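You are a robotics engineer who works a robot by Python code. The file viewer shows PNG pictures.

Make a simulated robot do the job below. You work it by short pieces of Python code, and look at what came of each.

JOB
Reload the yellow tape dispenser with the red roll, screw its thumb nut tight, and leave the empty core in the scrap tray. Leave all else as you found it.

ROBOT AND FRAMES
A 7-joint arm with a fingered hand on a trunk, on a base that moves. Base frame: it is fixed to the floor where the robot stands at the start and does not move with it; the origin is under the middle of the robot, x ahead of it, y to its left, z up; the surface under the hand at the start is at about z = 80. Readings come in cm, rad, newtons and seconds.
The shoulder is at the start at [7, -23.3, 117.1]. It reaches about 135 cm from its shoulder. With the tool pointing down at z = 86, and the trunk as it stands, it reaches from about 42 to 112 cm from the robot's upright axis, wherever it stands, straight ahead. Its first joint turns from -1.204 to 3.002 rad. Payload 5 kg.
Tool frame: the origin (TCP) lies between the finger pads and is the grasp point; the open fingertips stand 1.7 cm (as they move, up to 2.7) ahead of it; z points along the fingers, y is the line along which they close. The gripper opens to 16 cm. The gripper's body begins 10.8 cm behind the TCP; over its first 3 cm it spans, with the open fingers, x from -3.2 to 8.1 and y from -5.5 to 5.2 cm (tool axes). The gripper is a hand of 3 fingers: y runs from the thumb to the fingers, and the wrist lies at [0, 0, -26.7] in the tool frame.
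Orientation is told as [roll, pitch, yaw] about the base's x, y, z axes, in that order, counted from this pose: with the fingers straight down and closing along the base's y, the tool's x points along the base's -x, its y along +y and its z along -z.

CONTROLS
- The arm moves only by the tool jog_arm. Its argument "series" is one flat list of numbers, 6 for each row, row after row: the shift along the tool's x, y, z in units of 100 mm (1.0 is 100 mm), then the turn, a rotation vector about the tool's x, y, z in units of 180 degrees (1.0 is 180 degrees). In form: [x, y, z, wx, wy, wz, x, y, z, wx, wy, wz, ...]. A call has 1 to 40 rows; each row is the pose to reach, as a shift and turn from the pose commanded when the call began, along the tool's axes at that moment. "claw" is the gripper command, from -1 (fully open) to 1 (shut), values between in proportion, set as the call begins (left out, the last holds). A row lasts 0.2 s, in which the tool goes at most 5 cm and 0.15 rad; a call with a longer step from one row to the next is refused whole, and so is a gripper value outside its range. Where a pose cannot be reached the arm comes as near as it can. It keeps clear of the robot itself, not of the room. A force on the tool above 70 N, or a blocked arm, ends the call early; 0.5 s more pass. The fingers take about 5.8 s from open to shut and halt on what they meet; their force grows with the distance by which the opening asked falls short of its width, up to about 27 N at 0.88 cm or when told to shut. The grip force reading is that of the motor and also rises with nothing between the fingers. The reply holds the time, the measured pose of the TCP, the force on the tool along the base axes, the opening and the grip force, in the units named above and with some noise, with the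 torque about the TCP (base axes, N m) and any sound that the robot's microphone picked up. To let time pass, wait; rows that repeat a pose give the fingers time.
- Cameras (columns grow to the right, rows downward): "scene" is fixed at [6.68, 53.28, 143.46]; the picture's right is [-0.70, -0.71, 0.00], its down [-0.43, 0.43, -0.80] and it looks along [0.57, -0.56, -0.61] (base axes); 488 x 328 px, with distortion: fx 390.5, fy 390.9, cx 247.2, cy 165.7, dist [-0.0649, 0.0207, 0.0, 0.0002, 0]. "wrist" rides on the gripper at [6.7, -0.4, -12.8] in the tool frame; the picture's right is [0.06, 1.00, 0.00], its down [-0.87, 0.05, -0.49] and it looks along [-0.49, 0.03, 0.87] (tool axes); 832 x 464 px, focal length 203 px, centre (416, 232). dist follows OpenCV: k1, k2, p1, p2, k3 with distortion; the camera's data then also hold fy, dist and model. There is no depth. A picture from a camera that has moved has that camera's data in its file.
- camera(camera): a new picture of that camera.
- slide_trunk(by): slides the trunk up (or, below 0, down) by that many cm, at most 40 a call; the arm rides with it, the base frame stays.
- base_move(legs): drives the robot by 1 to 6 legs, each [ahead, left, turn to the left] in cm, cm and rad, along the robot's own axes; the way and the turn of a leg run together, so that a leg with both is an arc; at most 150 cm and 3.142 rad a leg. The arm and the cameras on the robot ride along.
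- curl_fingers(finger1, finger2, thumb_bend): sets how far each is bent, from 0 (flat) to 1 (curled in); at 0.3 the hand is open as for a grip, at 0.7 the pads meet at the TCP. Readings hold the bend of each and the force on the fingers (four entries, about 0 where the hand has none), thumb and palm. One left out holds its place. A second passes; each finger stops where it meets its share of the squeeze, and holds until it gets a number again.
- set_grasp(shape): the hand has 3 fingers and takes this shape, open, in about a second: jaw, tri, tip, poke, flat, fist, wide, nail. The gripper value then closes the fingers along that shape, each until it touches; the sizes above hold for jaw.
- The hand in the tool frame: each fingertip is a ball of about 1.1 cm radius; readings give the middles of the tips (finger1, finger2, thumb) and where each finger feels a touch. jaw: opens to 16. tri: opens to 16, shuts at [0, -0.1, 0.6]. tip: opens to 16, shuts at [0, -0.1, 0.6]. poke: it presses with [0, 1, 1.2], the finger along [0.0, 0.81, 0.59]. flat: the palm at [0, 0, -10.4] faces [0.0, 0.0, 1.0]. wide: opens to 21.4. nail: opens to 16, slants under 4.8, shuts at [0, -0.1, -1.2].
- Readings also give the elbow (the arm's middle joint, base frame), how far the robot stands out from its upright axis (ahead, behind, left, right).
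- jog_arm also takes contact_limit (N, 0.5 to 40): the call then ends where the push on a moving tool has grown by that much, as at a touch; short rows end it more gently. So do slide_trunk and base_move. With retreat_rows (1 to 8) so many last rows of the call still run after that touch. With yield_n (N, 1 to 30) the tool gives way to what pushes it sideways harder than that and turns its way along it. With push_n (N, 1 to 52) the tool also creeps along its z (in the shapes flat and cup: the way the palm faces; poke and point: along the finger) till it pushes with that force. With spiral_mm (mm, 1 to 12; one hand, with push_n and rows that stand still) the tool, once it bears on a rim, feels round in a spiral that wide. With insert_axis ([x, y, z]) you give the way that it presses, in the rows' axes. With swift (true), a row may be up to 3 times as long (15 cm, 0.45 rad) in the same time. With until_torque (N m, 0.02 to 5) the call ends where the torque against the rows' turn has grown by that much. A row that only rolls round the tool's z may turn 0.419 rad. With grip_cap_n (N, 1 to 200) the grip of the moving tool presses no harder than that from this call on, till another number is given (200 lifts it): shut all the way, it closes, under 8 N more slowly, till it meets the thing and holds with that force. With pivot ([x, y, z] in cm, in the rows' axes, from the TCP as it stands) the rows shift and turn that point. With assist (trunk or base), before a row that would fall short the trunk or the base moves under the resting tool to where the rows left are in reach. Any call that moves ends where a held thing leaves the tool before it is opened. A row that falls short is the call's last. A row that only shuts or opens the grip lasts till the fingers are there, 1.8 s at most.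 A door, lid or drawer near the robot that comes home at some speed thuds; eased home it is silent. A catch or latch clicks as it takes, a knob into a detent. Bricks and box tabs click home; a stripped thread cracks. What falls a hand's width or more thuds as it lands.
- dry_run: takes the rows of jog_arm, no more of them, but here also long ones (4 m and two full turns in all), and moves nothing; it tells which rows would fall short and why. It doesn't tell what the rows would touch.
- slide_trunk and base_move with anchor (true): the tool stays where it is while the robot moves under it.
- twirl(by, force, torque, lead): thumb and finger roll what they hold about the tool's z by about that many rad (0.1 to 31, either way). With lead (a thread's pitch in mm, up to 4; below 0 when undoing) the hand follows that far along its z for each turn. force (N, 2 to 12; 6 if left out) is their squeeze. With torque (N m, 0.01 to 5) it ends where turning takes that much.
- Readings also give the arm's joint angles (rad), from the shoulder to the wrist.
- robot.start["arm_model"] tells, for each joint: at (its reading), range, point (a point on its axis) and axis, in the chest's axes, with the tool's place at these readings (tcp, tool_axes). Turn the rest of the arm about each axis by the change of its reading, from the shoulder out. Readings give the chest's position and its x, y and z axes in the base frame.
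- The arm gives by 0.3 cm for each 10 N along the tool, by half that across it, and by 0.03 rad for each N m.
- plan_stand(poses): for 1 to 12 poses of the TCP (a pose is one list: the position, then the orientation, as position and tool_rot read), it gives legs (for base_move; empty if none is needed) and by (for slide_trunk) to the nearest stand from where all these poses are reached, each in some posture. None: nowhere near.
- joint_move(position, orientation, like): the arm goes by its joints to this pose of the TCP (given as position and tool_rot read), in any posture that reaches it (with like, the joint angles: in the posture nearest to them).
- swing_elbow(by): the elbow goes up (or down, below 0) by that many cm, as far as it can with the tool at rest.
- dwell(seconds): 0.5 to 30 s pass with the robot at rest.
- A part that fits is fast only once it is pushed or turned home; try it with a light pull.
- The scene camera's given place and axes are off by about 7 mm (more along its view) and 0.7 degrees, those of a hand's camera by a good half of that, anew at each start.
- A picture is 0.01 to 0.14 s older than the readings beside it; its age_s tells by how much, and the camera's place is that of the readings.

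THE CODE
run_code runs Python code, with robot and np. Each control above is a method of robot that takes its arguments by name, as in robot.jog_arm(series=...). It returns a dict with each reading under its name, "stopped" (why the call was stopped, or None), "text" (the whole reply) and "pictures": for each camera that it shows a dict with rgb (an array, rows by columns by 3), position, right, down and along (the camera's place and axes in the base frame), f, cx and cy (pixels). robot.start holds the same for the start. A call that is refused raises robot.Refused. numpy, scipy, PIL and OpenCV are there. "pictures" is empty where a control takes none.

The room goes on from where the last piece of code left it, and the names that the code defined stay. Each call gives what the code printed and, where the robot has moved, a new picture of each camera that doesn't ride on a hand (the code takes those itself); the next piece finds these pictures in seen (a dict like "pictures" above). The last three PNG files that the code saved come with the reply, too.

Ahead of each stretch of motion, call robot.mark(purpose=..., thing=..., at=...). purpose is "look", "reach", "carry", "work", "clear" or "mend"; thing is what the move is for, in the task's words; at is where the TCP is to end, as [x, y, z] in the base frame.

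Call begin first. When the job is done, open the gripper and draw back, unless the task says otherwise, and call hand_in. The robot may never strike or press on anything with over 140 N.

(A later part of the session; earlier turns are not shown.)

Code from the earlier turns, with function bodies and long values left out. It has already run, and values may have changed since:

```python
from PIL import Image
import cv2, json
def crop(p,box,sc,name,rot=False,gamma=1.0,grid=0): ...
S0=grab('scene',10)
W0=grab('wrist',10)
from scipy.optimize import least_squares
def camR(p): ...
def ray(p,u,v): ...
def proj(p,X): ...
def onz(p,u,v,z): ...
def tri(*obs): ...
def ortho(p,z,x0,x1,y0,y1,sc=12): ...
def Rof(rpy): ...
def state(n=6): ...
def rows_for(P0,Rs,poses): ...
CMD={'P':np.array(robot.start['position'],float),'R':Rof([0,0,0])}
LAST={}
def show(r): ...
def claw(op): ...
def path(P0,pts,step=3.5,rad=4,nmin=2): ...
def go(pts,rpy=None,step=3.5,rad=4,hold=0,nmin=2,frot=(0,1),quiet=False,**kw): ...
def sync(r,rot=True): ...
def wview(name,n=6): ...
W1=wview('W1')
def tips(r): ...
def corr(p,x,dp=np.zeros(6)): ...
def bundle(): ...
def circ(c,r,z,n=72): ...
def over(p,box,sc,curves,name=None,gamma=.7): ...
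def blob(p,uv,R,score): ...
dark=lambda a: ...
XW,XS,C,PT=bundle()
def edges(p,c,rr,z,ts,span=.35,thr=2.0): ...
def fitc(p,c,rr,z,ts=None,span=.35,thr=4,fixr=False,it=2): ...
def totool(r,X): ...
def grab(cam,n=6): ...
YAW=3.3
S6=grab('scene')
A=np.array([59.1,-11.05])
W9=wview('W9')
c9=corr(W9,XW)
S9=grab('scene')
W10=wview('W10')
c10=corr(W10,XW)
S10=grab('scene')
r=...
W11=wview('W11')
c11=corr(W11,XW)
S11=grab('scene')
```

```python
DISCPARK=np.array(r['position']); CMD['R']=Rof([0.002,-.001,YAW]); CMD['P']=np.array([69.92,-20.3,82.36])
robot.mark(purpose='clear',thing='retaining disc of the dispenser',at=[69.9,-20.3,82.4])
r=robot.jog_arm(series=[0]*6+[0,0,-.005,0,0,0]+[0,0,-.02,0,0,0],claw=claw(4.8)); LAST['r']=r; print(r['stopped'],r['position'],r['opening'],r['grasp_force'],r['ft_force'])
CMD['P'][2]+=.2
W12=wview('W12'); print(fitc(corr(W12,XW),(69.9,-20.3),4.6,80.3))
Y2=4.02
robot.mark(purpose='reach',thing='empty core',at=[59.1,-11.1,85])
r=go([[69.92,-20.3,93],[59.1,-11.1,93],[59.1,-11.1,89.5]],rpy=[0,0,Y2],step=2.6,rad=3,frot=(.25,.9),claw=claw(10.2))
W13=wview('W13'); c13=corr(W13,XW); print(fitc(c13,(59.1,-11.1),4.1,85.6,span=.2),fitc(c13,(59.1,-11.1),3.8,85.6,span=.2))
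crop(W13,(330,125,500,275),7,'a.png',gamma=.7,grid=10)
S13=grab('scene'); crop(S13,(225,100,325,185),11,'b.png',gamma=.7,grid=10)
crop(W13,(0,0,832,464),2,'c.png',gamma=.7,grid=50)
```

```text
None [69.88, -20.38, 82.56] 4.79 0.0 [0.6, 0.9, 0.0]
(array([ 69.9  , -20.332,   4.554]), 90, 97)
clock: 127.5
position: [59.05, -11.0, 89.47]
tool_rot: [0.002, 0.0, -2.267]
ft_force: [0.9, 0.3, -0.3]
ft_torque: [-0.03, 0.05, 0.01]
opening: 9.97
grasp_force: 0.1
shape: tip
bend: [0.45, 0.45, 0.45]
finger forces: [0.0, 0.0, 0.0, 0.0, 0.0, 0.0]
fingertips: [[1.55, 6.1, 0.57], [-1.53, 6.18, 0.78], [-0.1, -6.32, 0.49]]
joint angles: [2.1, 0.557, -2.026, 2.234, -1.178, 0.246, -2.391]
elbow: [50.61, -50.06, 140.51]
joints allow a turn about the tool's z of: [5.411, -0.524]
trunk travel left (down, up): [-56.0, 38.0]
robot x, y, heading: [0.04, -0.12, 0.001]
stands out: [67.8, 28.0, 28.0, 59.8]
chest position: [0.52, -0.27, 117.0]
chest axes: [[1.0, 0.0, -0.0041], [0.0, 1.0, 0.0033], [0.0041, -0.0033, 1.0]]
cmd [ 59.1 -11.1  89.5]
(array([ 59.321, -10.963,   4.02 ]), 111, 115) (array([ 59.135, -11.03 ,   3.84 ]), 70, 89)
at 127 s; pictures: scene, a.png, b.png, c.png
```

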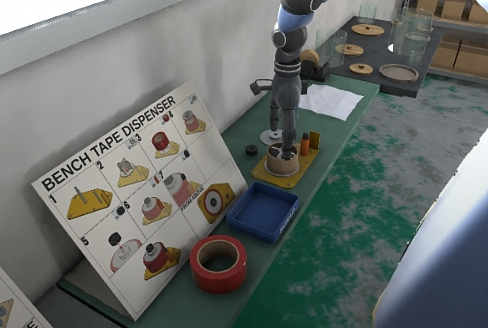

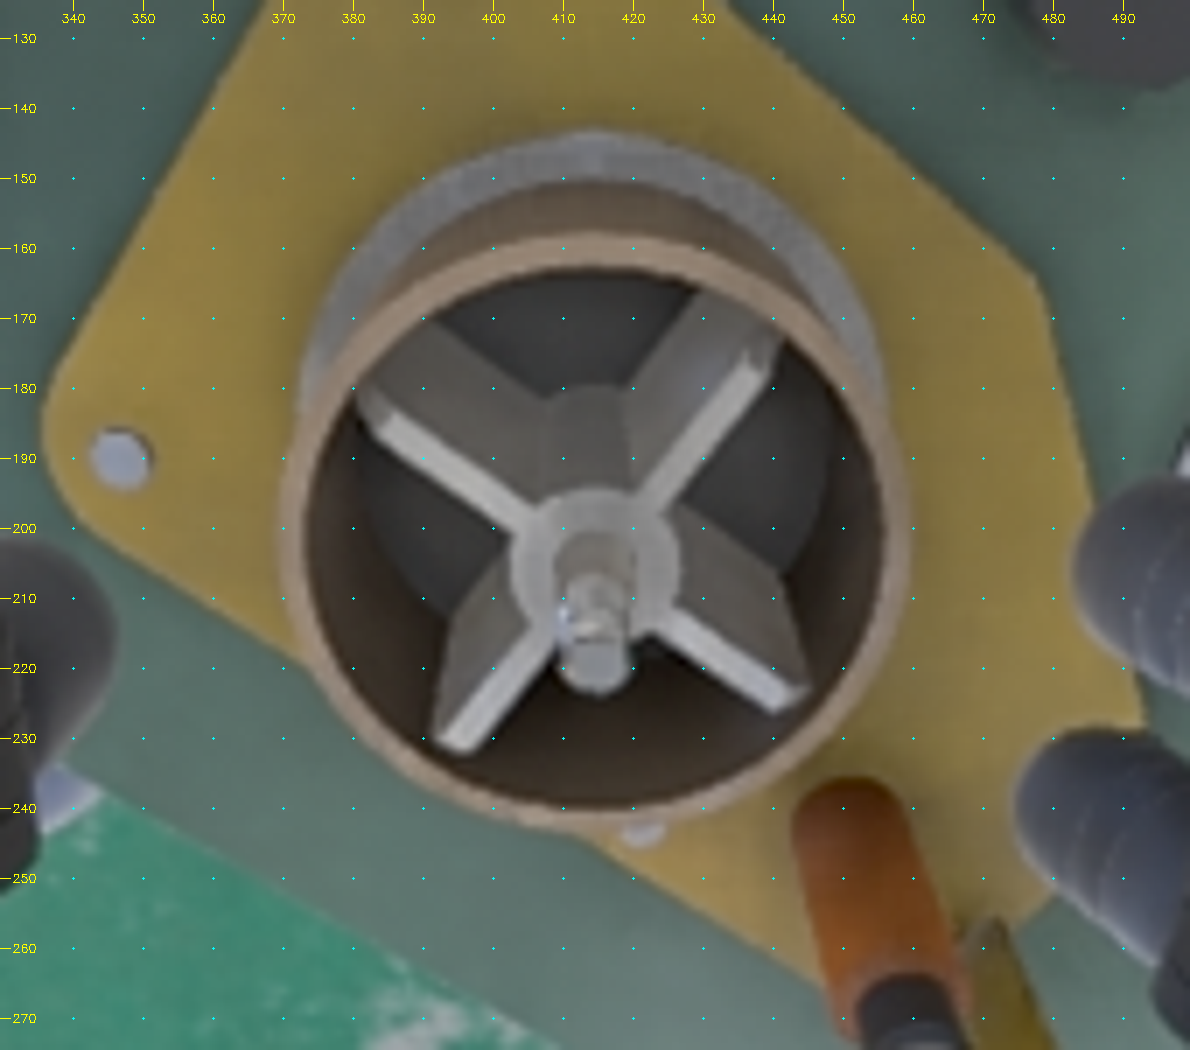

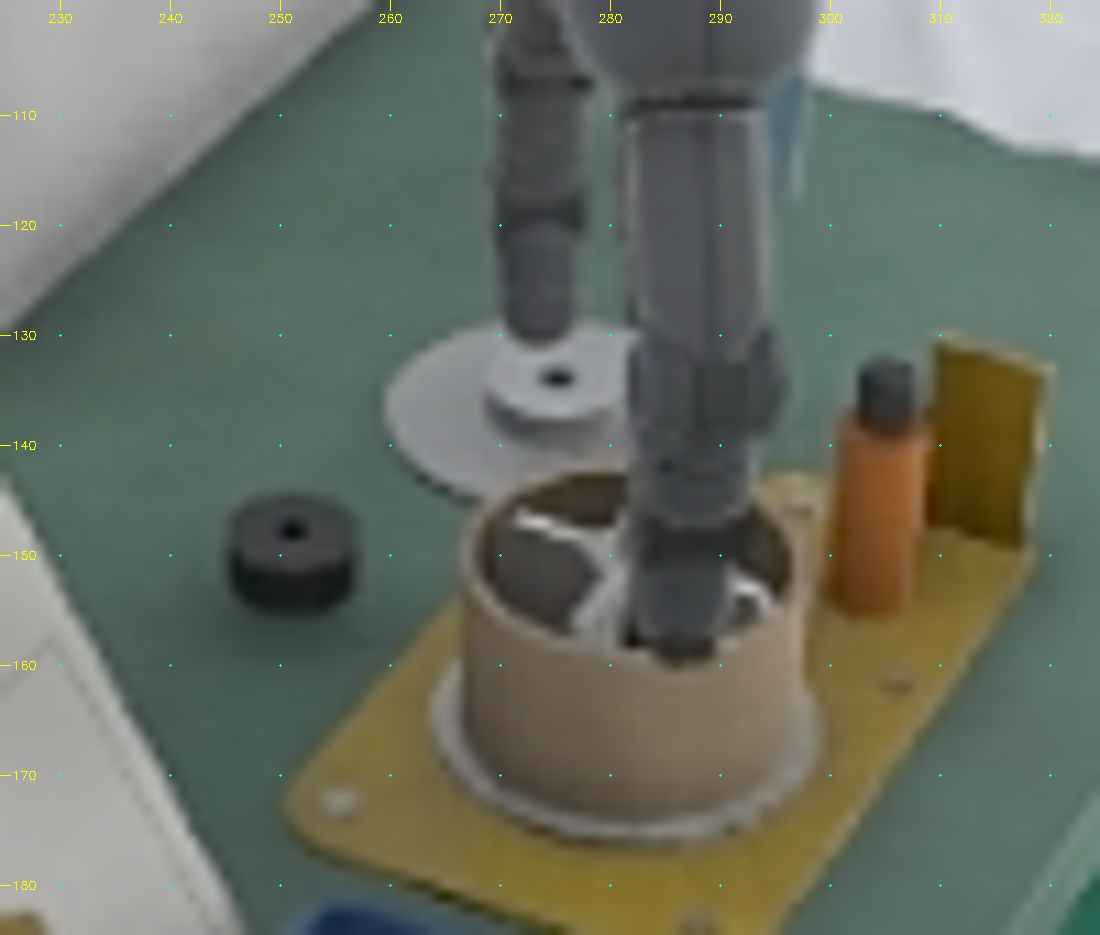

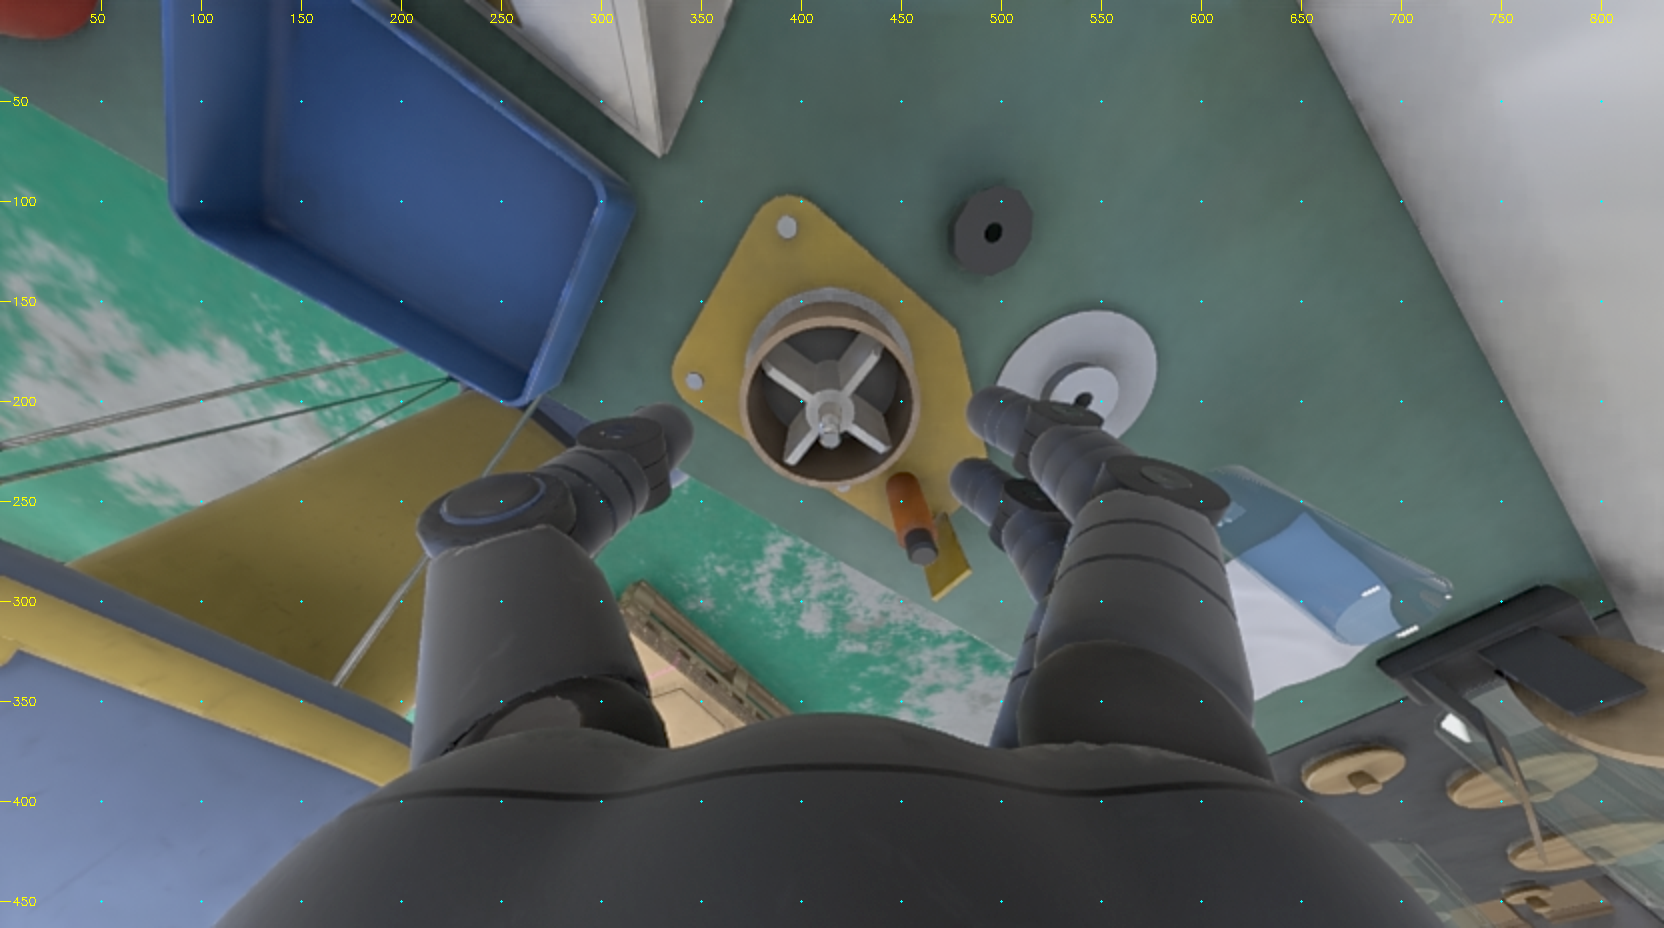

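```python
cS=corr(S11,XS); c0=corr(W0,XW); c1=corr(W1,XW)
for z in (85.2,85.4,85.6):
    P=np.array([onz(c13,*q,z) for q in [(414.5,157.3),(369.5,200),(459.5,200),(414.5,243)]]); Q=np.array([onz(c13,*q,z) for q in [(414.5,162.5),(373,200),(455.7,200),(414.5,240)]])
    def cf(P): return least_squares(lambda x:np.hypot(P[:,0]-x[0],P[:,1]-x[1])-x[2],[P[:,0].mean(),P[:,1].mean(),4]).x
    print(z,cf(P),cf(Q),onz(c13,414.5,205.5,z+.3),fitc(cS,(59.1,-11.1),3.8,z,span=.3))
print('stud',tri((c13,414.5,219.5),(corr(S6,XS),283,141.3)))
print('screws',onz(c13,347,190,80.43),onz(c13,392.7,113,80.43))
print('tray',tri((cS,297.8,196),(c0,180.5,43.5),(c1,512,50)),tri((cS,254,182),(c0,231,127.5),(c1,511,166.5)),tri((cS,272.5,233.8),(c0,256,15.5),(c1,660,5)),tri((cS,226.5,216),(c0,298,108),(c1,628,142)))
for z in (84.6,84.8,85): print('roll',z,fitc(cS,(45.1,23.2),5.5,z),fitc(c0,(45.1,23.2),5.5,z),fitc(c1,(45.1,23.2),5.5,z))
robot.mark(purpose='reach',thing='empty core',at=[59.12,-11.1,84.8])
r=go([[59.15,-11.13,84.8]],step=1.6,quiet=True); print(r['stopped'],r['position'],r['ft_force'],r['finger forces'])
r=robot.jog_arm(series=[0]*12,claw=1,grip_cap_n=8); show(r)
W14=wview('W14'); c14=corr(W14,XW)
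crop(W14,(300,135,530,300),5,'a.png',gamma=.7,grid=10)
```

```text
85.2 [ 59.259 -11.065   4.098] [ 59.233 -11.074   3.745] [ 59.282 -11.013  85.5  ] (array([ 59.248, -11.353,   3.695]), 67, 89)
85.4 [ 59.305 -11.      4.05 ] [ 59.28  -11.009   3.702] [ 59.329 -10.947  85.7  ] (array([ 59.11 , -11.172,   3.677]), 81, 101)
85.6 [ 59.351 -10.935   4.003] [ 59.326 -10.944   3.659] [ 59.375 -10.882  85.9  ] (array([ 58.931, -10.953,   3.665]), 82, 98)
stud (array([ 59.135, -11.188,  88.07 ]), [0.07, 0.07])
screws [53.159 -6.699 80.43 ] [61.983 -3.986 80.43 ]
tray (array([46.063, -1.995, 83.343]), [0.16, 0.19, 0.07]) (array([57.083,  1.237, 83.069]), [0.04, 0.03, 0.02]) (array([42.234, 10.564, 83.443]), [0.18, 0.07, 0.12]) (array([53.242, 13.979, 83.399]), [0.25, 0.06, 0.21])
roll 84.6 (array([45.27 , 23.116,  5.444]), 96, 119) (array([45.097, 23.304,  5.507]), 90, 98) (array([45.08 , 23.383,  5.535]), 51, 65)
roll 84.8 (array([45.138, 23.218,  5.426]), 96, 119) (array([45.14 , 23.357,  5.479]), 90, 98) (array([45.14 , 23.103,  5.491]), 51, 65)
roll 85 (array([45.007, 23.319,  5.407]), 96, 119) (array([45.182, 23.409,  5.451]), 91, 98) (array([45.188, 22.835,  5.466]), 42, 59)
None [59.2, -11.21, 84.7] [-0.1, -0.8, 0.7] [0.0, 0.0, 0.0, 0.0, 0.1, 0.0]
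clock: 130.8
position: [59.21, -11.21, 84.72]
tool_rot: [0.002, 0.002, -2.269]
ft_force: [0.0, -0.1, 0.1]
mean force: [-0.09, -0.05, 0.0]
ft_torque: [0.01, 0.04, -0.02]
opening: 7.41
grasp_force: 7.9
shape: tip
bend: [0.53, 0.52, 0.5]
finger forces: [3.7, 3.4, 0.0, 0.1, 7.3, 0.1]
fingertips: [[1.47, 4.57, 0.58], [-1.59, 4.52, 0.63], [-0.06, -5.09, 0.47]]
touch: [[1.24, 3.7, 0.58], [-1.28, 3.78, 0.6], [-0.13, -4.15, 0.48]]
joint angles: [2.026, 0.55, -2.054, 2.227, -1.161, 0.161, -2.398]
elbow: [52.44, -49.91, 137.1]
joints allow a turn about the tool's z of: [5.411, -0.524]
trunk travel left (down, up): [-56.0, 38.0]
robot x, y, heading: [0.04, -0.12, 0.001]
stands out: [67.5, 28.0, 28.0, 59.6]
chest position: [0.54, -0.27, 117.0]
chest axes: [[1.0, 0.0, -0.0043], [0.0, 1.0, 0.0033], [0.0043, -0.0033, 1.0]]
at 131 s; pictures: scene, a.png
```

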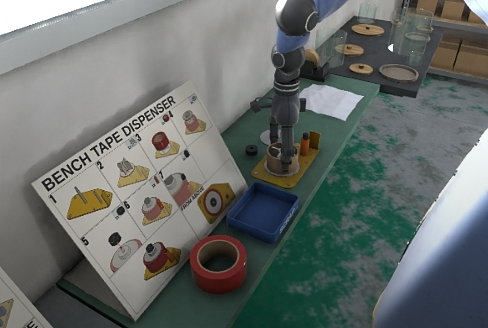

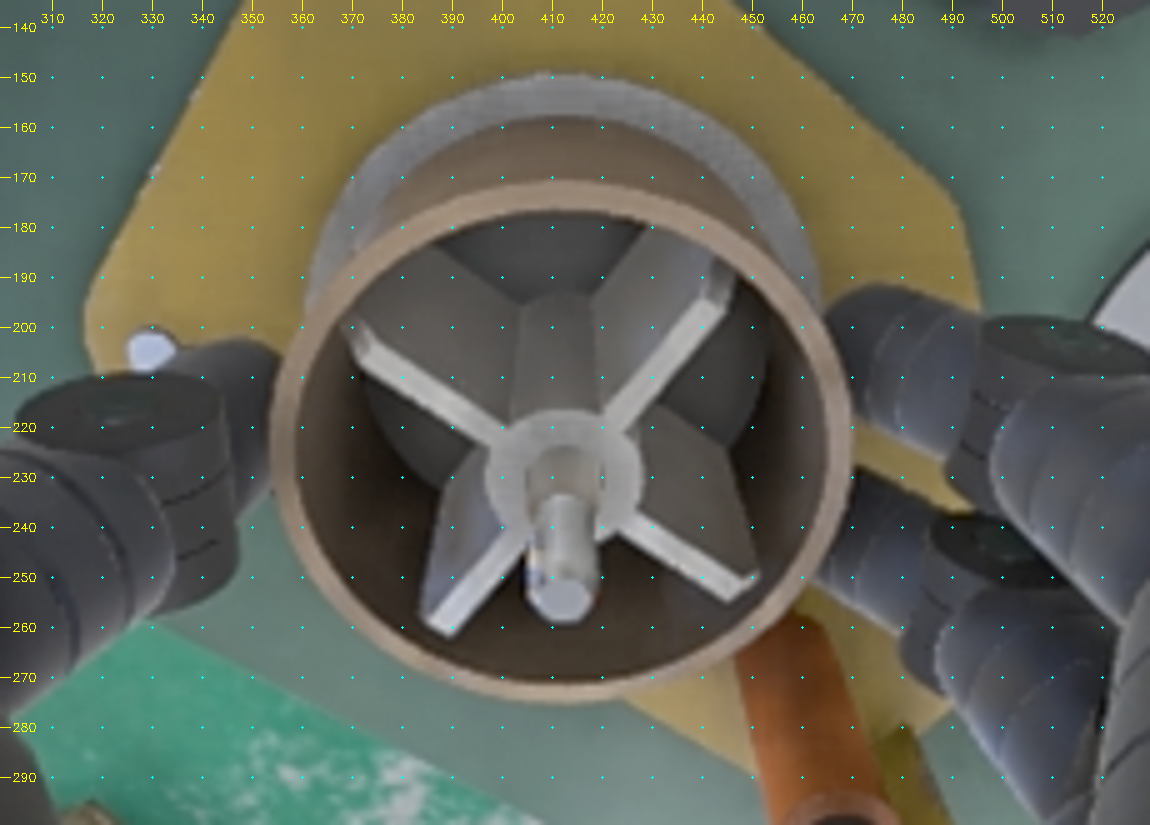

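```python
R_CORE=r
TRAY=np.array([49.65,5.9])
robot.mark(purpose='carry',thing='empty core',at=[49.65,5.9,84.3])
r=go([[59.1,-11.13,94]],step=1.2)
W15=wview('W15'); crop(W15,(300,135,530,300),5,'a.png',gamma=.7,grid=10)
S15=grab('scene'); crop(S15,(225,100,325,185),11,'b.png',gamma=.7,grid=10)
print(robot.dry_run(series=rows_for(CMD['P'],CMD['R'],[([*TRAY,94],CMD['R']),([*TRAY,84],CMD['R']),([45.1,23.2,92],CMD['R']),([45.1,23.2,83],CMD['R'])]))['text'])
```

```text
clock: 133.2
position: [59.08, -11.2, 93.85]
tool_rot: [0.002, 0.002, -2.267]
ft_force: [0.5, -0.1, 0.1]
ft_torque: [-0.05, -0.03, 0.01]
opening: 7.4
grasp_force: 7.7
shape: tip
bend: [0.53, 0.52, 0.5]
finger forces: [3.7, 3.4, 0.0, 0.0, 7.4, 0.1]
fingertips: [[1.47, 4.57, 0.58], [-1.59, 4.52, 0.63], [-0.06, -5.09, 0.47]]
touch: [[1.32, 3.74, 0.6], [-1.28, 3.79, 0.61], [-0.08, -4.13, 0.47]]
joint angles: [2.159, 0.569, -1.991, 2.231, -1.208, 0.328, -2.398]
elbow: [48.88, -50.72, 142.75]
joints allow a turn about the tool's z of: [5.411, -0.524]
trunk travel left (down, up): [-56.0, 38.0]
robot x, y, heading: [0.04, -0.12, 0.001]
stands out: [67.4, 28.0, 28.0, 60.4]
chest position: [0.46, -0.36, 116.83]
chest axes: [[1.0, 0.0, -0.0041], [0.0, 1.0, 0.0033], [0.0041, -0.0033, 1.0]]
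cmd [ 59.1  -11.13  94.  ]
every row is in reach
fingertips at the last pose, as now bent (base frame): [[49.5, 21.5, 82.4], [47.7, 19.1, 82.4], [41.2, 26.5, 82.4]]
at 133 s; pictures: scene, a.png, b.png
```

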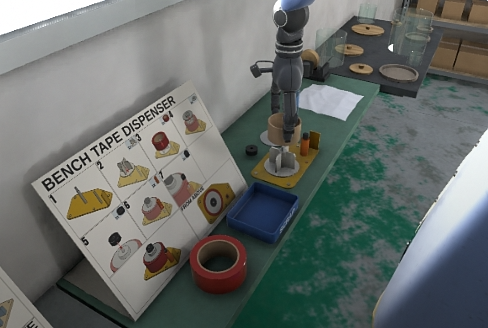

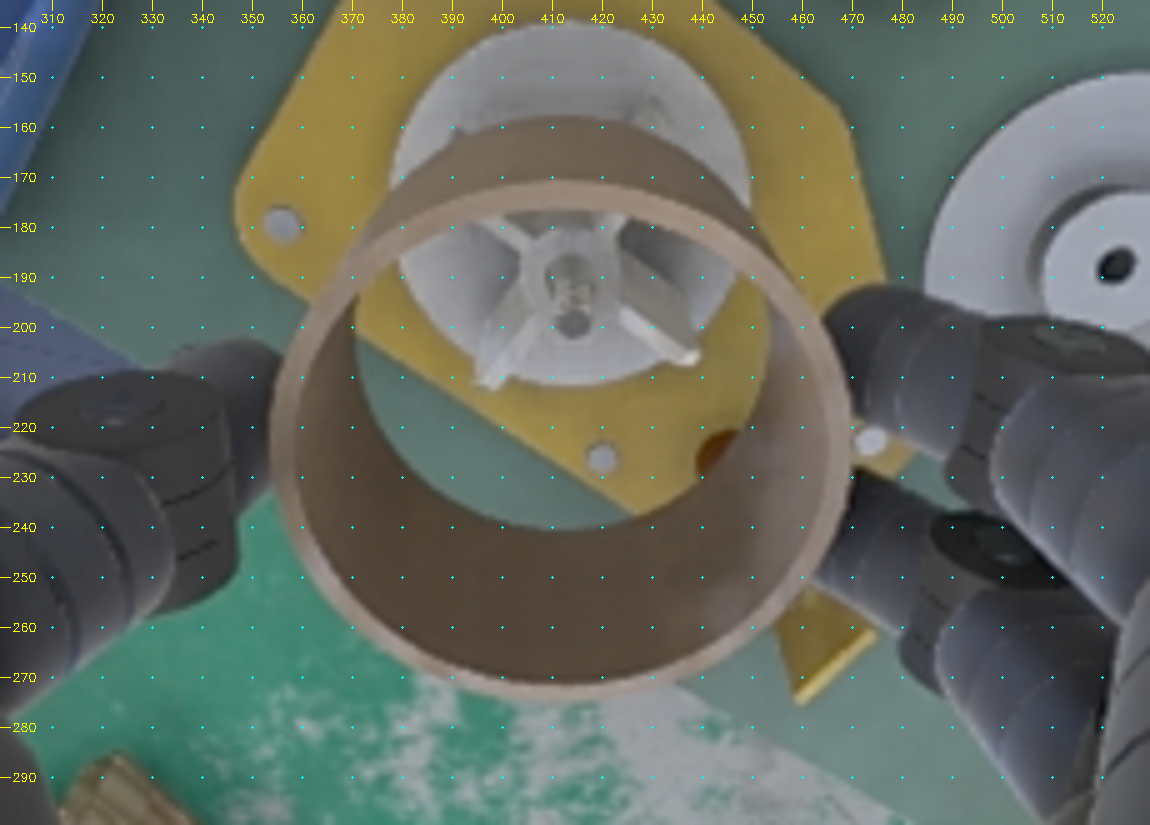

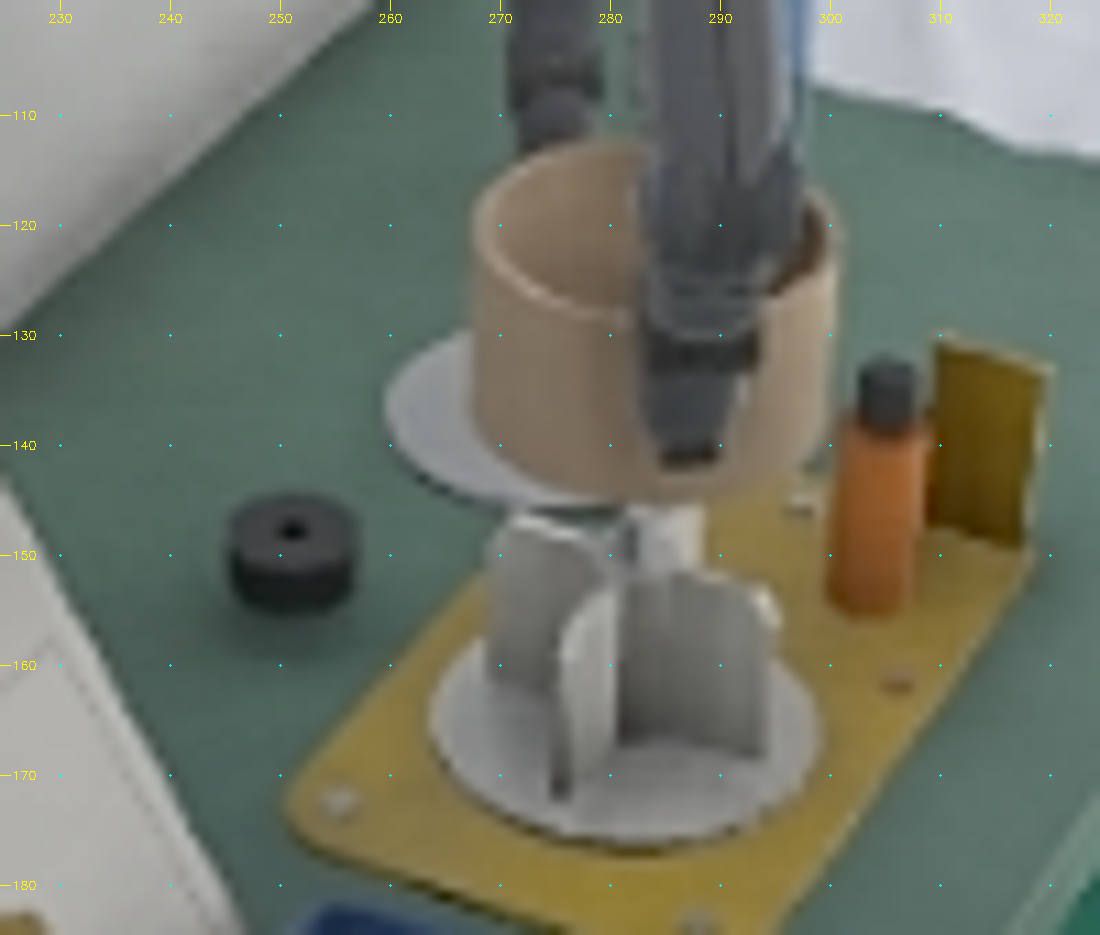

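```python
# read the tray's label from the first picture
a=np.array([42.1,10.6]);b=np.array([45.9,-2.0]); s,zz=np.meshgrid(np.linspace(0,1,660),np.linspace(84,79.5,225))
uv=proj(corr(S0,XS),np.c_[a[0]+(b-a)[0]*s.ravel(),a[1]+(b-a)[1]*s.ravel(),zz.ravel()]).astype(np.float32)
Image.fromarray(cv2.remap(S0['rgb'],uv[:,0].reshape(s.shape),uv[:,1].reshape(s.shape),cv2.INTER_CUBIC)).save('c.png')
r=go([[*TRAY,94],[*TRAY,85.6]],step=3,rad=4,quiet=True); print(r['stopped'],r['position'],r['opening'],r['ft_force'])
if not r['stopped']:
    r=go([[*TRAY,83.6]],step=.3,contact_limit=2.5)
W16=wview('W16'); crop(W16,(0,0,832,464),2,'a.png',gamma=.7,grid=50)
S16=grab('scene'); crop(S16,(180,155,310,305),7,'b.png',gamma=.7,grid=10)
```

```text
None [49.72, 6.05, 85.67] 7.4 [0.2, -0.7, -1.0]
clock: 137.9
position: [49.75, 5.95, 84.12]
tool_rot: [-0.001, -0.001, -2.261]
ft_force: [0.4, 0.0, 0.6]
ft_torque: [0.03, -0.04, 0.04]
opening: 7.39
grasp_force: 7.8
shape: tip
bend: [0.53, 0.53, 0.5]
finger forces: [4.1, 3.8, 0.1, 0.0, 8.0, 0.1]
fingertips: [[1.47, 4.57, 0.58], [-1.59, 4.52, 0.63], [-0.06, -5.09, 0.47]]
touch: [[1.24, 3.67, 0.57], [-1.26, 3.84, 0.61], [-0.15, -4.17, 0.42]]
joint angles: [1.991, 0.211, -1.927, 2.265, -1.114, 0.152, -2.007]
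elbow: [58.34, -31.64, 138.55]
joints allow a turn about the tool's z of: [5.061, -1.047]
trunk travel left (down, up): [-56.0, 38.0]
robot x, y, heading: [0.04, -0.12, 0.001]
stands out: [68.0, 28.0, 28.0, 41.4]
chest position: [0.55, -0.38, 116.94]
chest axes: [[1.0, 0.0, -0.0042], [0.0, 1.0, 0.002], [0.0042, -0.002, 1.0]]
stopped in row 7: the force on the tool changed by as much as was asked; the commanded pose now lies on the row's line, as far along as the tool got
cmd [49.75  5.95 84.12]
at 138 s; pictures: scene, c.png, a.png, b.png
```

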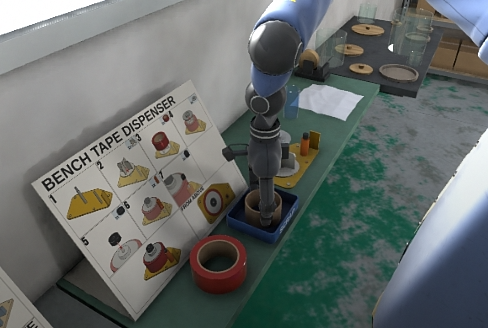

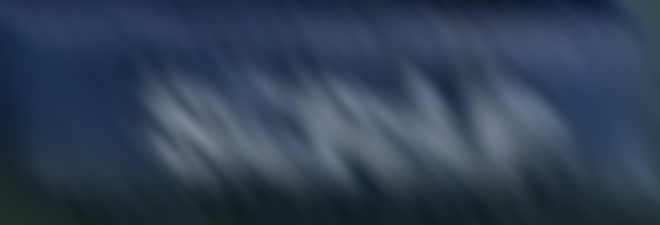

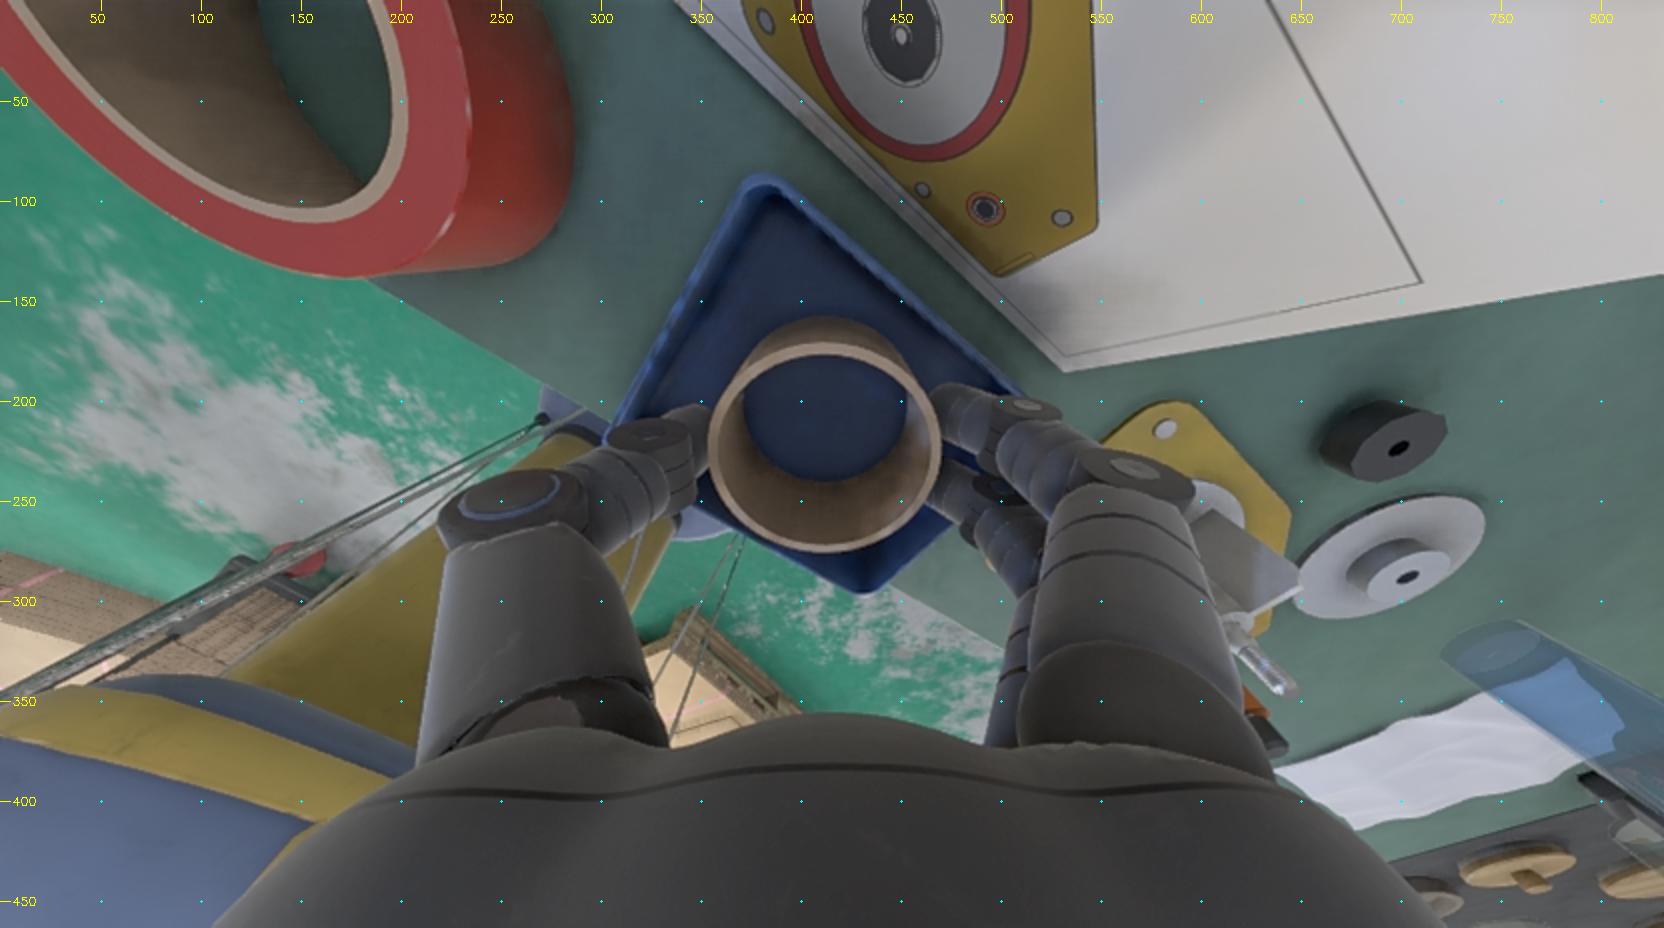

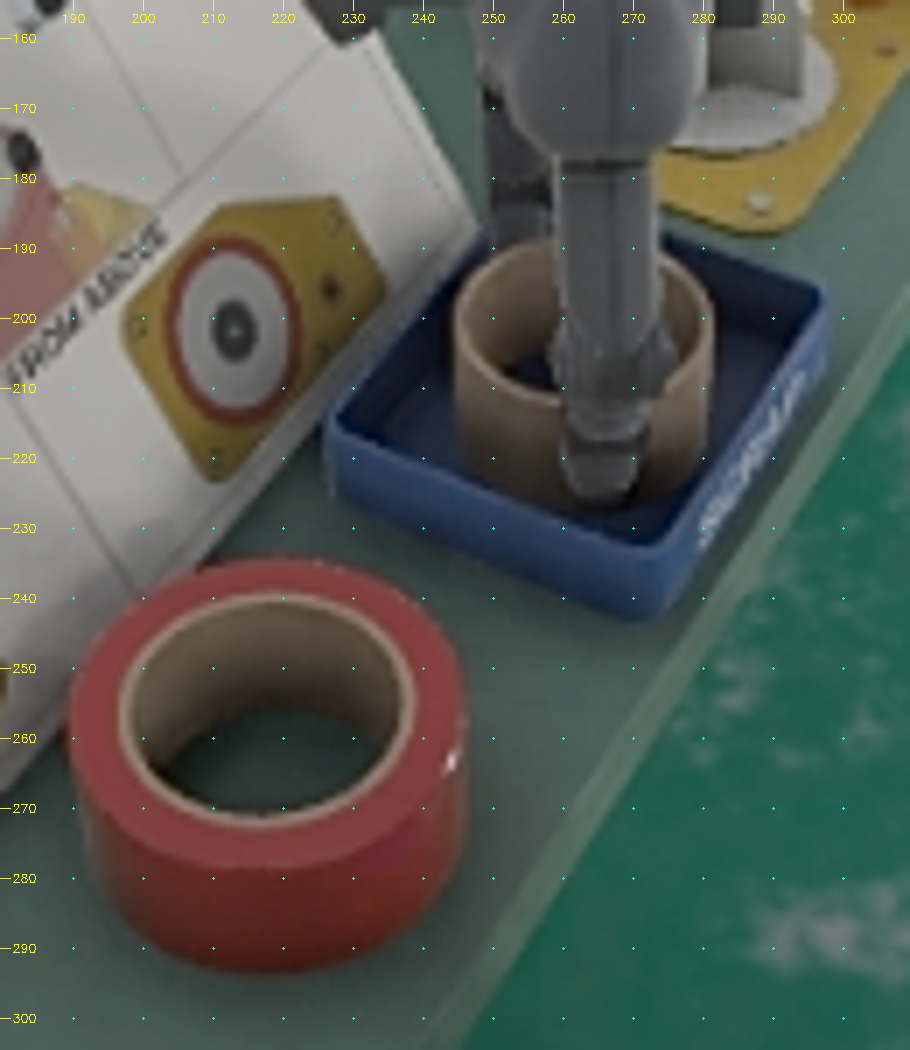

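```python
c16=corr(W16,XW); print('roll',fitc(c16,(45.14,23.25),5.48,84.8))
CMD['R']=Rof([0,0,Y2]); CMD['P']=np.array([49.7,5.93,84.1])
robot.mark(purpose='clear',thing='empty core',at=[49.7,5.9,85.1])
r=robot.jog_arm(series=[0]*6+[0,0,-.01,0,0,0]+[0,0,-.1,0,0,0],claw=claw(8.9)); LAST['r']=r; print(r['stopped'],r['position'],r['opening'],r['grasp_force'],r['ft_force'])
CMD['P'][2]+=1
if r['stopped']: sync(r)
ROLL=np.array([45.15,23.25])
robot.mark(purpose='reach',thing='red roll',at=[*ROLL,83.5])
r=go([[49.7,5.93,90.5],[*ROLL,90.5],[*ROLL,88]],rpy=[0,0,Y2],step=3,rad=2.5,claw=claw(12.8))
W17=wview('W17'); c17=corr(W17,XW); fo=fitc(c17,ROLL,5.48,84.8); fi=fitc(c17,ROLL,3.75,84.8,span=.25); print(fo,fi)
over(c17,(270,110,560,300),4,[circ(fo[0],fo[0][2],84.8),circ(fi[0],fi[0][2],84.8)],'a.png')
```

```text
roll (array([45.297, 23.206,  5.384]), 49, 55)
None [49.54, 5.9, 85.21] 8.78 0.0 [0.2, 0.4, 0.2]
clock: 142.8
position: [45.2, 23.25, 87.94]
tool_rot: [-0.001, -0.001, -2.261]
ft_force: [-0.1, -0.3, -0.7]
ft_torque: [0.02, 0.03, 0.05]
opening: 12.56
grasp_force: 0.1
shape: tip
bend: [0.38, 0.38, 0.39]
finger forces: [0.0, 0.0, 0.1, 0.0, 0.0, 0.1]
fingertips: [[1.47, 7.42, 0.55], [-1.51, 7.4, 0.59], [0.08, -7.58, 0.49]]
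joint angles: [2.025, -0.093, -1.792, 2.072, -1.122, 0.271, -1.847]
elbow: [57.27, -14.34, 140.86]
joints allow a turn about the tool's z of: [4.887, -1.222]
trunk travel left (down, up): [-56.0, 38.0]
robot x, y, heading: [0.04, -0.12, 0.001]
stands out: [67.7, 28.0, 31.1, 30.9]
chest position: [0.29, -0.14, 117.02]
chest axes: [[1.0, 0.0001, -0.0041], [-0.0001, 1.0, 0.0007], [0.0041, -0.0007, 1.0]]
cmd [45.15 23.25 88.  ]
(array([45.257, 23.419,  5.381]), 107, 117) (array([45.223, 23.389,  3.706]), 121, 120)
at 143 s; pictures: scene, a.png
```

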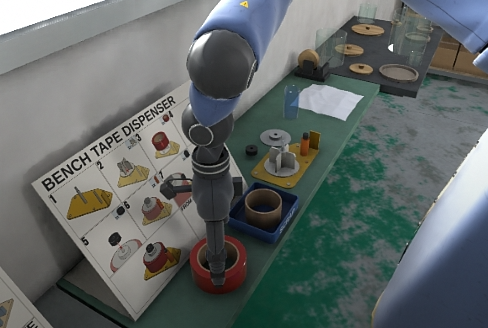

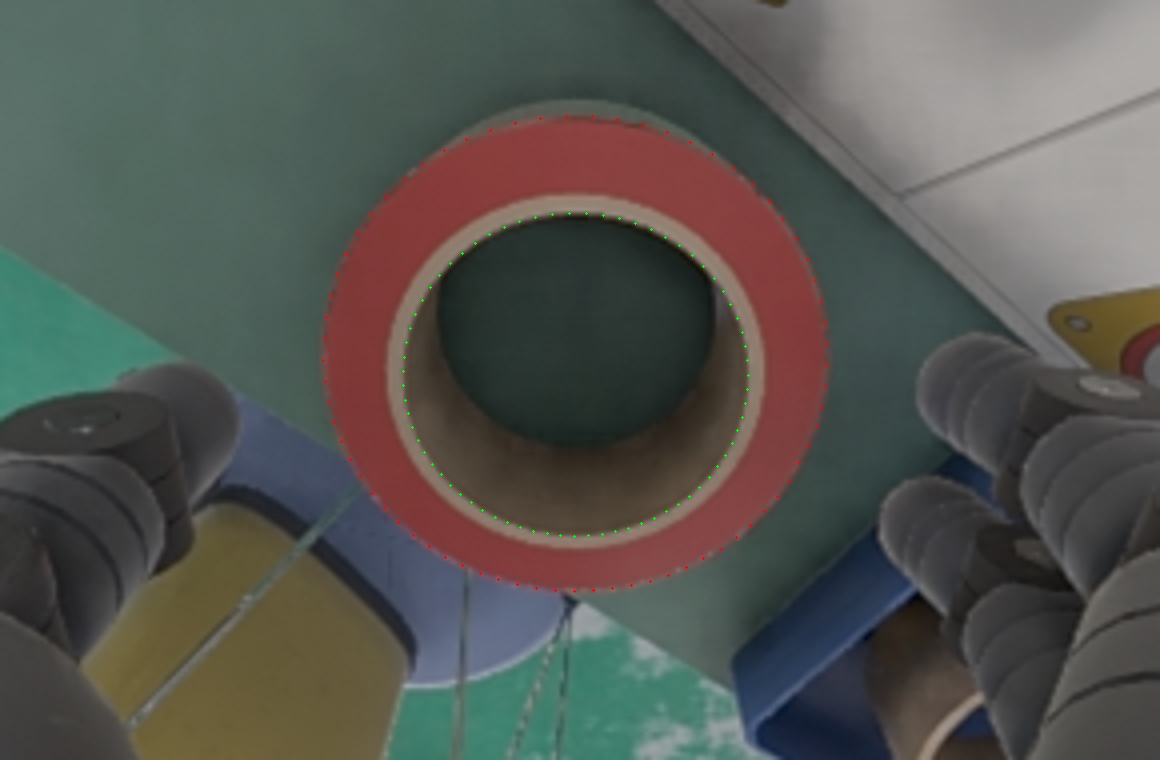

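```python
r=go([[45.17,23.3,83.6]],step=1.6,quiet=True); print(r['stopped'],r['position'],r['ft_force'],r['finger forces'])
r=robot.jog_arm(series=[0]*12,claw=1,grip_cap_n=16); show(r); R_ROLL=r
W18=wview('W18'); c18=corr(W18,XW); print(fitc(c18,ROLL,3.72,84.7,span=.25))
assert 9.5<r['opening']<11.2 and r['grasp_force']>8
robot.mark(purpose='carry',thing='red roll',at=[59.15,-11.13,84.3])
r=go([[45.17,23.3,94],[59.15,-11.13,94],[59.15,-11.13,90.2]],step=3.2,rad=4,hold=1)
W19=wview('W19'); c19=corr(W19,XW); dz=r['position'][2]-R_ROLL['position'][2]
fi=fitc(c19,A,3.72,84.7+dz,span=.25); print(fi)
crop(W19,(320,130,510,300),6,'a.png',gamma=.7,grid=10)
S19=grab('scene'); crop(S19,(225,100,325,185),11,'b.png',gamma=.7,grid=10)
```

```text
None [45.22, 23.29, 83.53] [0.3, -0.1, 0.1] [0.0, 0.0, 0.0, 0.0, 0.1, 0.0]
clock: 145.8
position: [45.23, 23.31, 83.55]
tool_rot: [-0.001, -0.001, -2.261]
ft_force: [0.9, 0.6, 0.1]
mean force: [-0.13, -0.22, 0.1]
ft_torque: [0.02, 0.0, -0.03]
opening: 9.88
grasp_force: 15.6
shape: tip
bend: [0.46, 0.45, 0.45]
finger forces: [7.8, 7.2, 0.0, 0.1, 14.5, 0.0]
fingertips: [[1.46, 5.88, 0.6], [-1.47, 5.97, 0.5], [0.02, -6.48, 0.47]]
touch: [[1.31, 5.12, 0.59], [-1.42, 5.25, 0.61], [-0.2, -5.6, 0.38]]
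joint angles: [1.97, -0.115, -1.845, 2.065, -1.107, 0.201, -1.85]
elbow: [58.54, -13.27, 137.32]
joints allow a turn about the tool's z of: [4.887, -1.222]
trunk travel left (down, up): [-56.0, 38.0]
robot x, y, heading: [0.04, -0.12, 0.001]
stands out: [68.7, 28.0, 31.1, 31.1]
chest position: [0.3, -0.13, 117.02]
chest axes: [[1.0, 0.0, -0.0041], [0.0, 1.0, 0.0006], [0.0041, -0.0006, 1.0]]
(array([45.167, 23.364,  3.718]), 121, 120)
clock: 150.5
position: [59.04, -11.19, 90.29]
tool_rot: [-0.001, -0.001, -2.261]
ft_force: [0.3, 0.5, -0.9]
ft_torque: [-0.03, 0.0, -0.01]
opening: 9.82
grasp_force: 16.3
shape: tip
bend: [0.46, 0.46, 0.45]
finger forces: [8.4, 7.6, 0.1, 0.0, 15.9, 0.0]
fingertips: [[1.46, 5.88, 0.6], [-1.54, 5.89, 0.65], [0.02, -6.48, 0.47]]
touch: [[1.39, 5.08, 0.63], [-1.43, 5.14, 0.63], [-0.15, -5.66, 0.26]]
joint angles: [2.1, 0.569, -2.007, 2.232, -1.196, 0.262, -2.407]
elbow: [50.36, -50.3, 140.61]
joints allow a turn about the tool's z of: [5.411, -0.524]
trunk travel left (down, up): [-56.0, 38.0]
robot x, y, heading: [0.04, -0.12, 0.001]
stands out: [67.8, 28.0, 28.0, 60.3]
chest position: [0.44, -0.42, 116.9]
chest axes: [[1.0, 0.0, -0.0042], [0.0, 1.0, 0.0034], [0.0042, -0.0034, 1.0]]
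cmd [ 59.15 -11.13  90.2 ]
(array([ 59.039, -10.972,   3.724]), 120, 120)
at 151 s; pictures: scene, a.png, b.png
```

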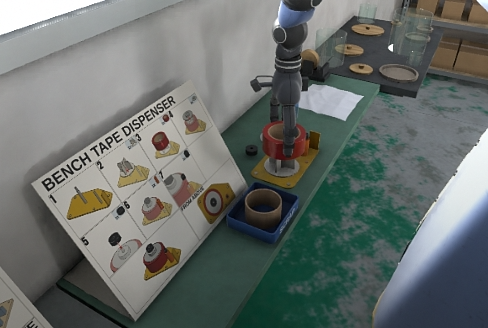

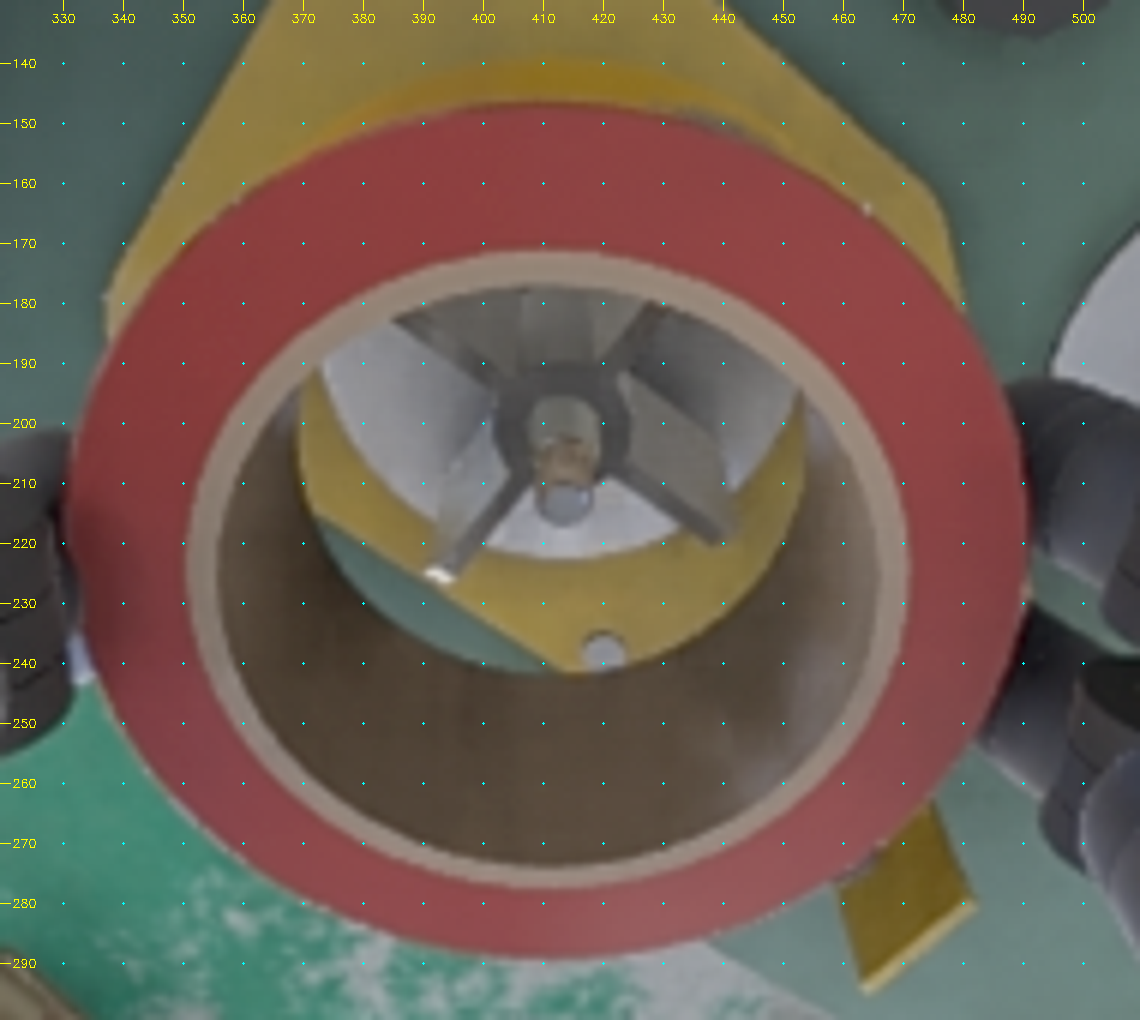

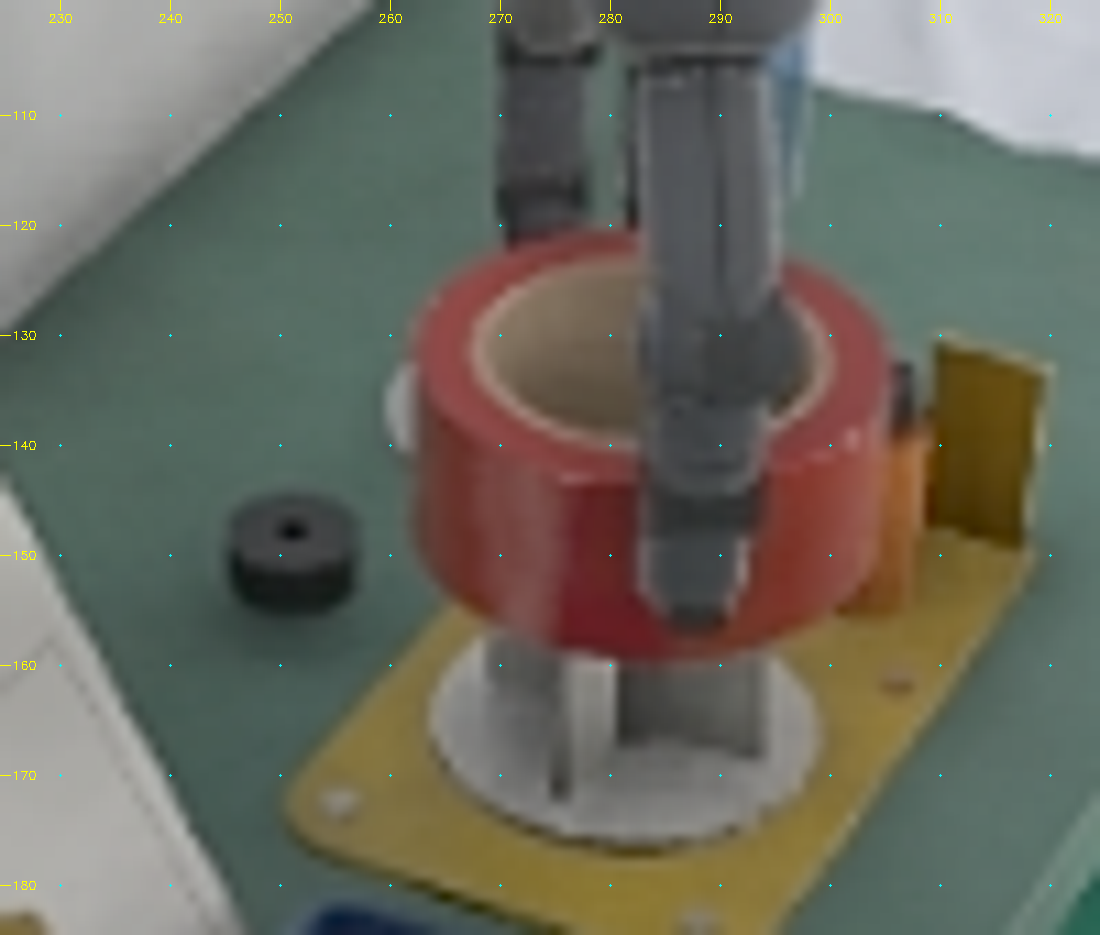

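```python
st=onz(c19,413.5,213.5,88.2); hb=onz(c19,413.2,200.6,85.6)
fb=fitc(c19,fi[0],3.72,79.95+dz,ts=np.linspace(Y2-1.3,Y2+1.3,50),span=.25,fixr=True)
print(st,hb,fb,fi)
d=((st+hb)/2)[:2]-(fb[0][:2]+fi[0][:2])/2; print(d)
assert np.linalg.norm(d)<.5
T=CMD['P'][:2]+d
r=go([[*T,89.3],[*T,83.7]],step=.5,rad=.3,contact_limit=5)
W20=wview('W20'); crop(W20,(320,130,510,300),6,'a.png',gamma=.7,grid=10)
S20=grab('scene'); crop(S20,(225,100,325,190),11,'b.png',gamma=.7,grid=10)
```

```text
[ 59.116 -11.135  88.2  ] [ 59.175 -11.001  85.6  ] (array([ 58.994, -11.036,   3.72 ]), 49, 49) (array([ 59.039, -10.972,   3.724]), 120, 120)
[ 0.129 -0.064]
clock: 154.2
position: [59.35, -11.19, 84.43]
tool_rot: [-0.001, -0.001, -2.261]
ft_force: [0.0, 0.3, -0.9]
ft_torque: [0.02, -0.03, -0.02]
opening: 9.81
grasp_force: 16.1
shape: tip
bend: [0.46, 0.46, 0.45]
finger forces: [8.7, 8.4, 0.0, 0.1, 16.7, 0.0]
fingertips: [[1.46, 5.88, 0.6], [-1.54, 5.89, 0.65], [0.02, -6.48, 0.47]]
touch: [[1.46, 5.14, 0.58], [-1.36, 5.08, 0.58], [-0.07, -5.59, 0.31]]
joint angles: [2.016, 0.555, -2.049, 2.222, -1.164, 0.159, -2.414]
elbow: [52.41, -49.93, 136.51]
joints allow a turn about the tool's z of: [5.411, -0.524]
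trunk travel left (down, up): [-56.0, 38.0]
robot x, y, heading: [0.04, -0.12, 0.001]
stands out: [68.0, 28.0, 28.0, 59.8]
chest position: [0.46, -0.41, 116.88]
chest axes: [[1.0, 0.0001, -0.0044], [-0.0001, 1.0, 0.0034], [0.0044, -0.0034, 1.0]]
stopped in row 16: the force on the tool changed by as much as was asked; the commanded pose now lies on the row's line, as far along as the tool got
cmd [ 59.35 -11.19  84.43]
at 154 s; pictures: scene, a.png, b.png
```

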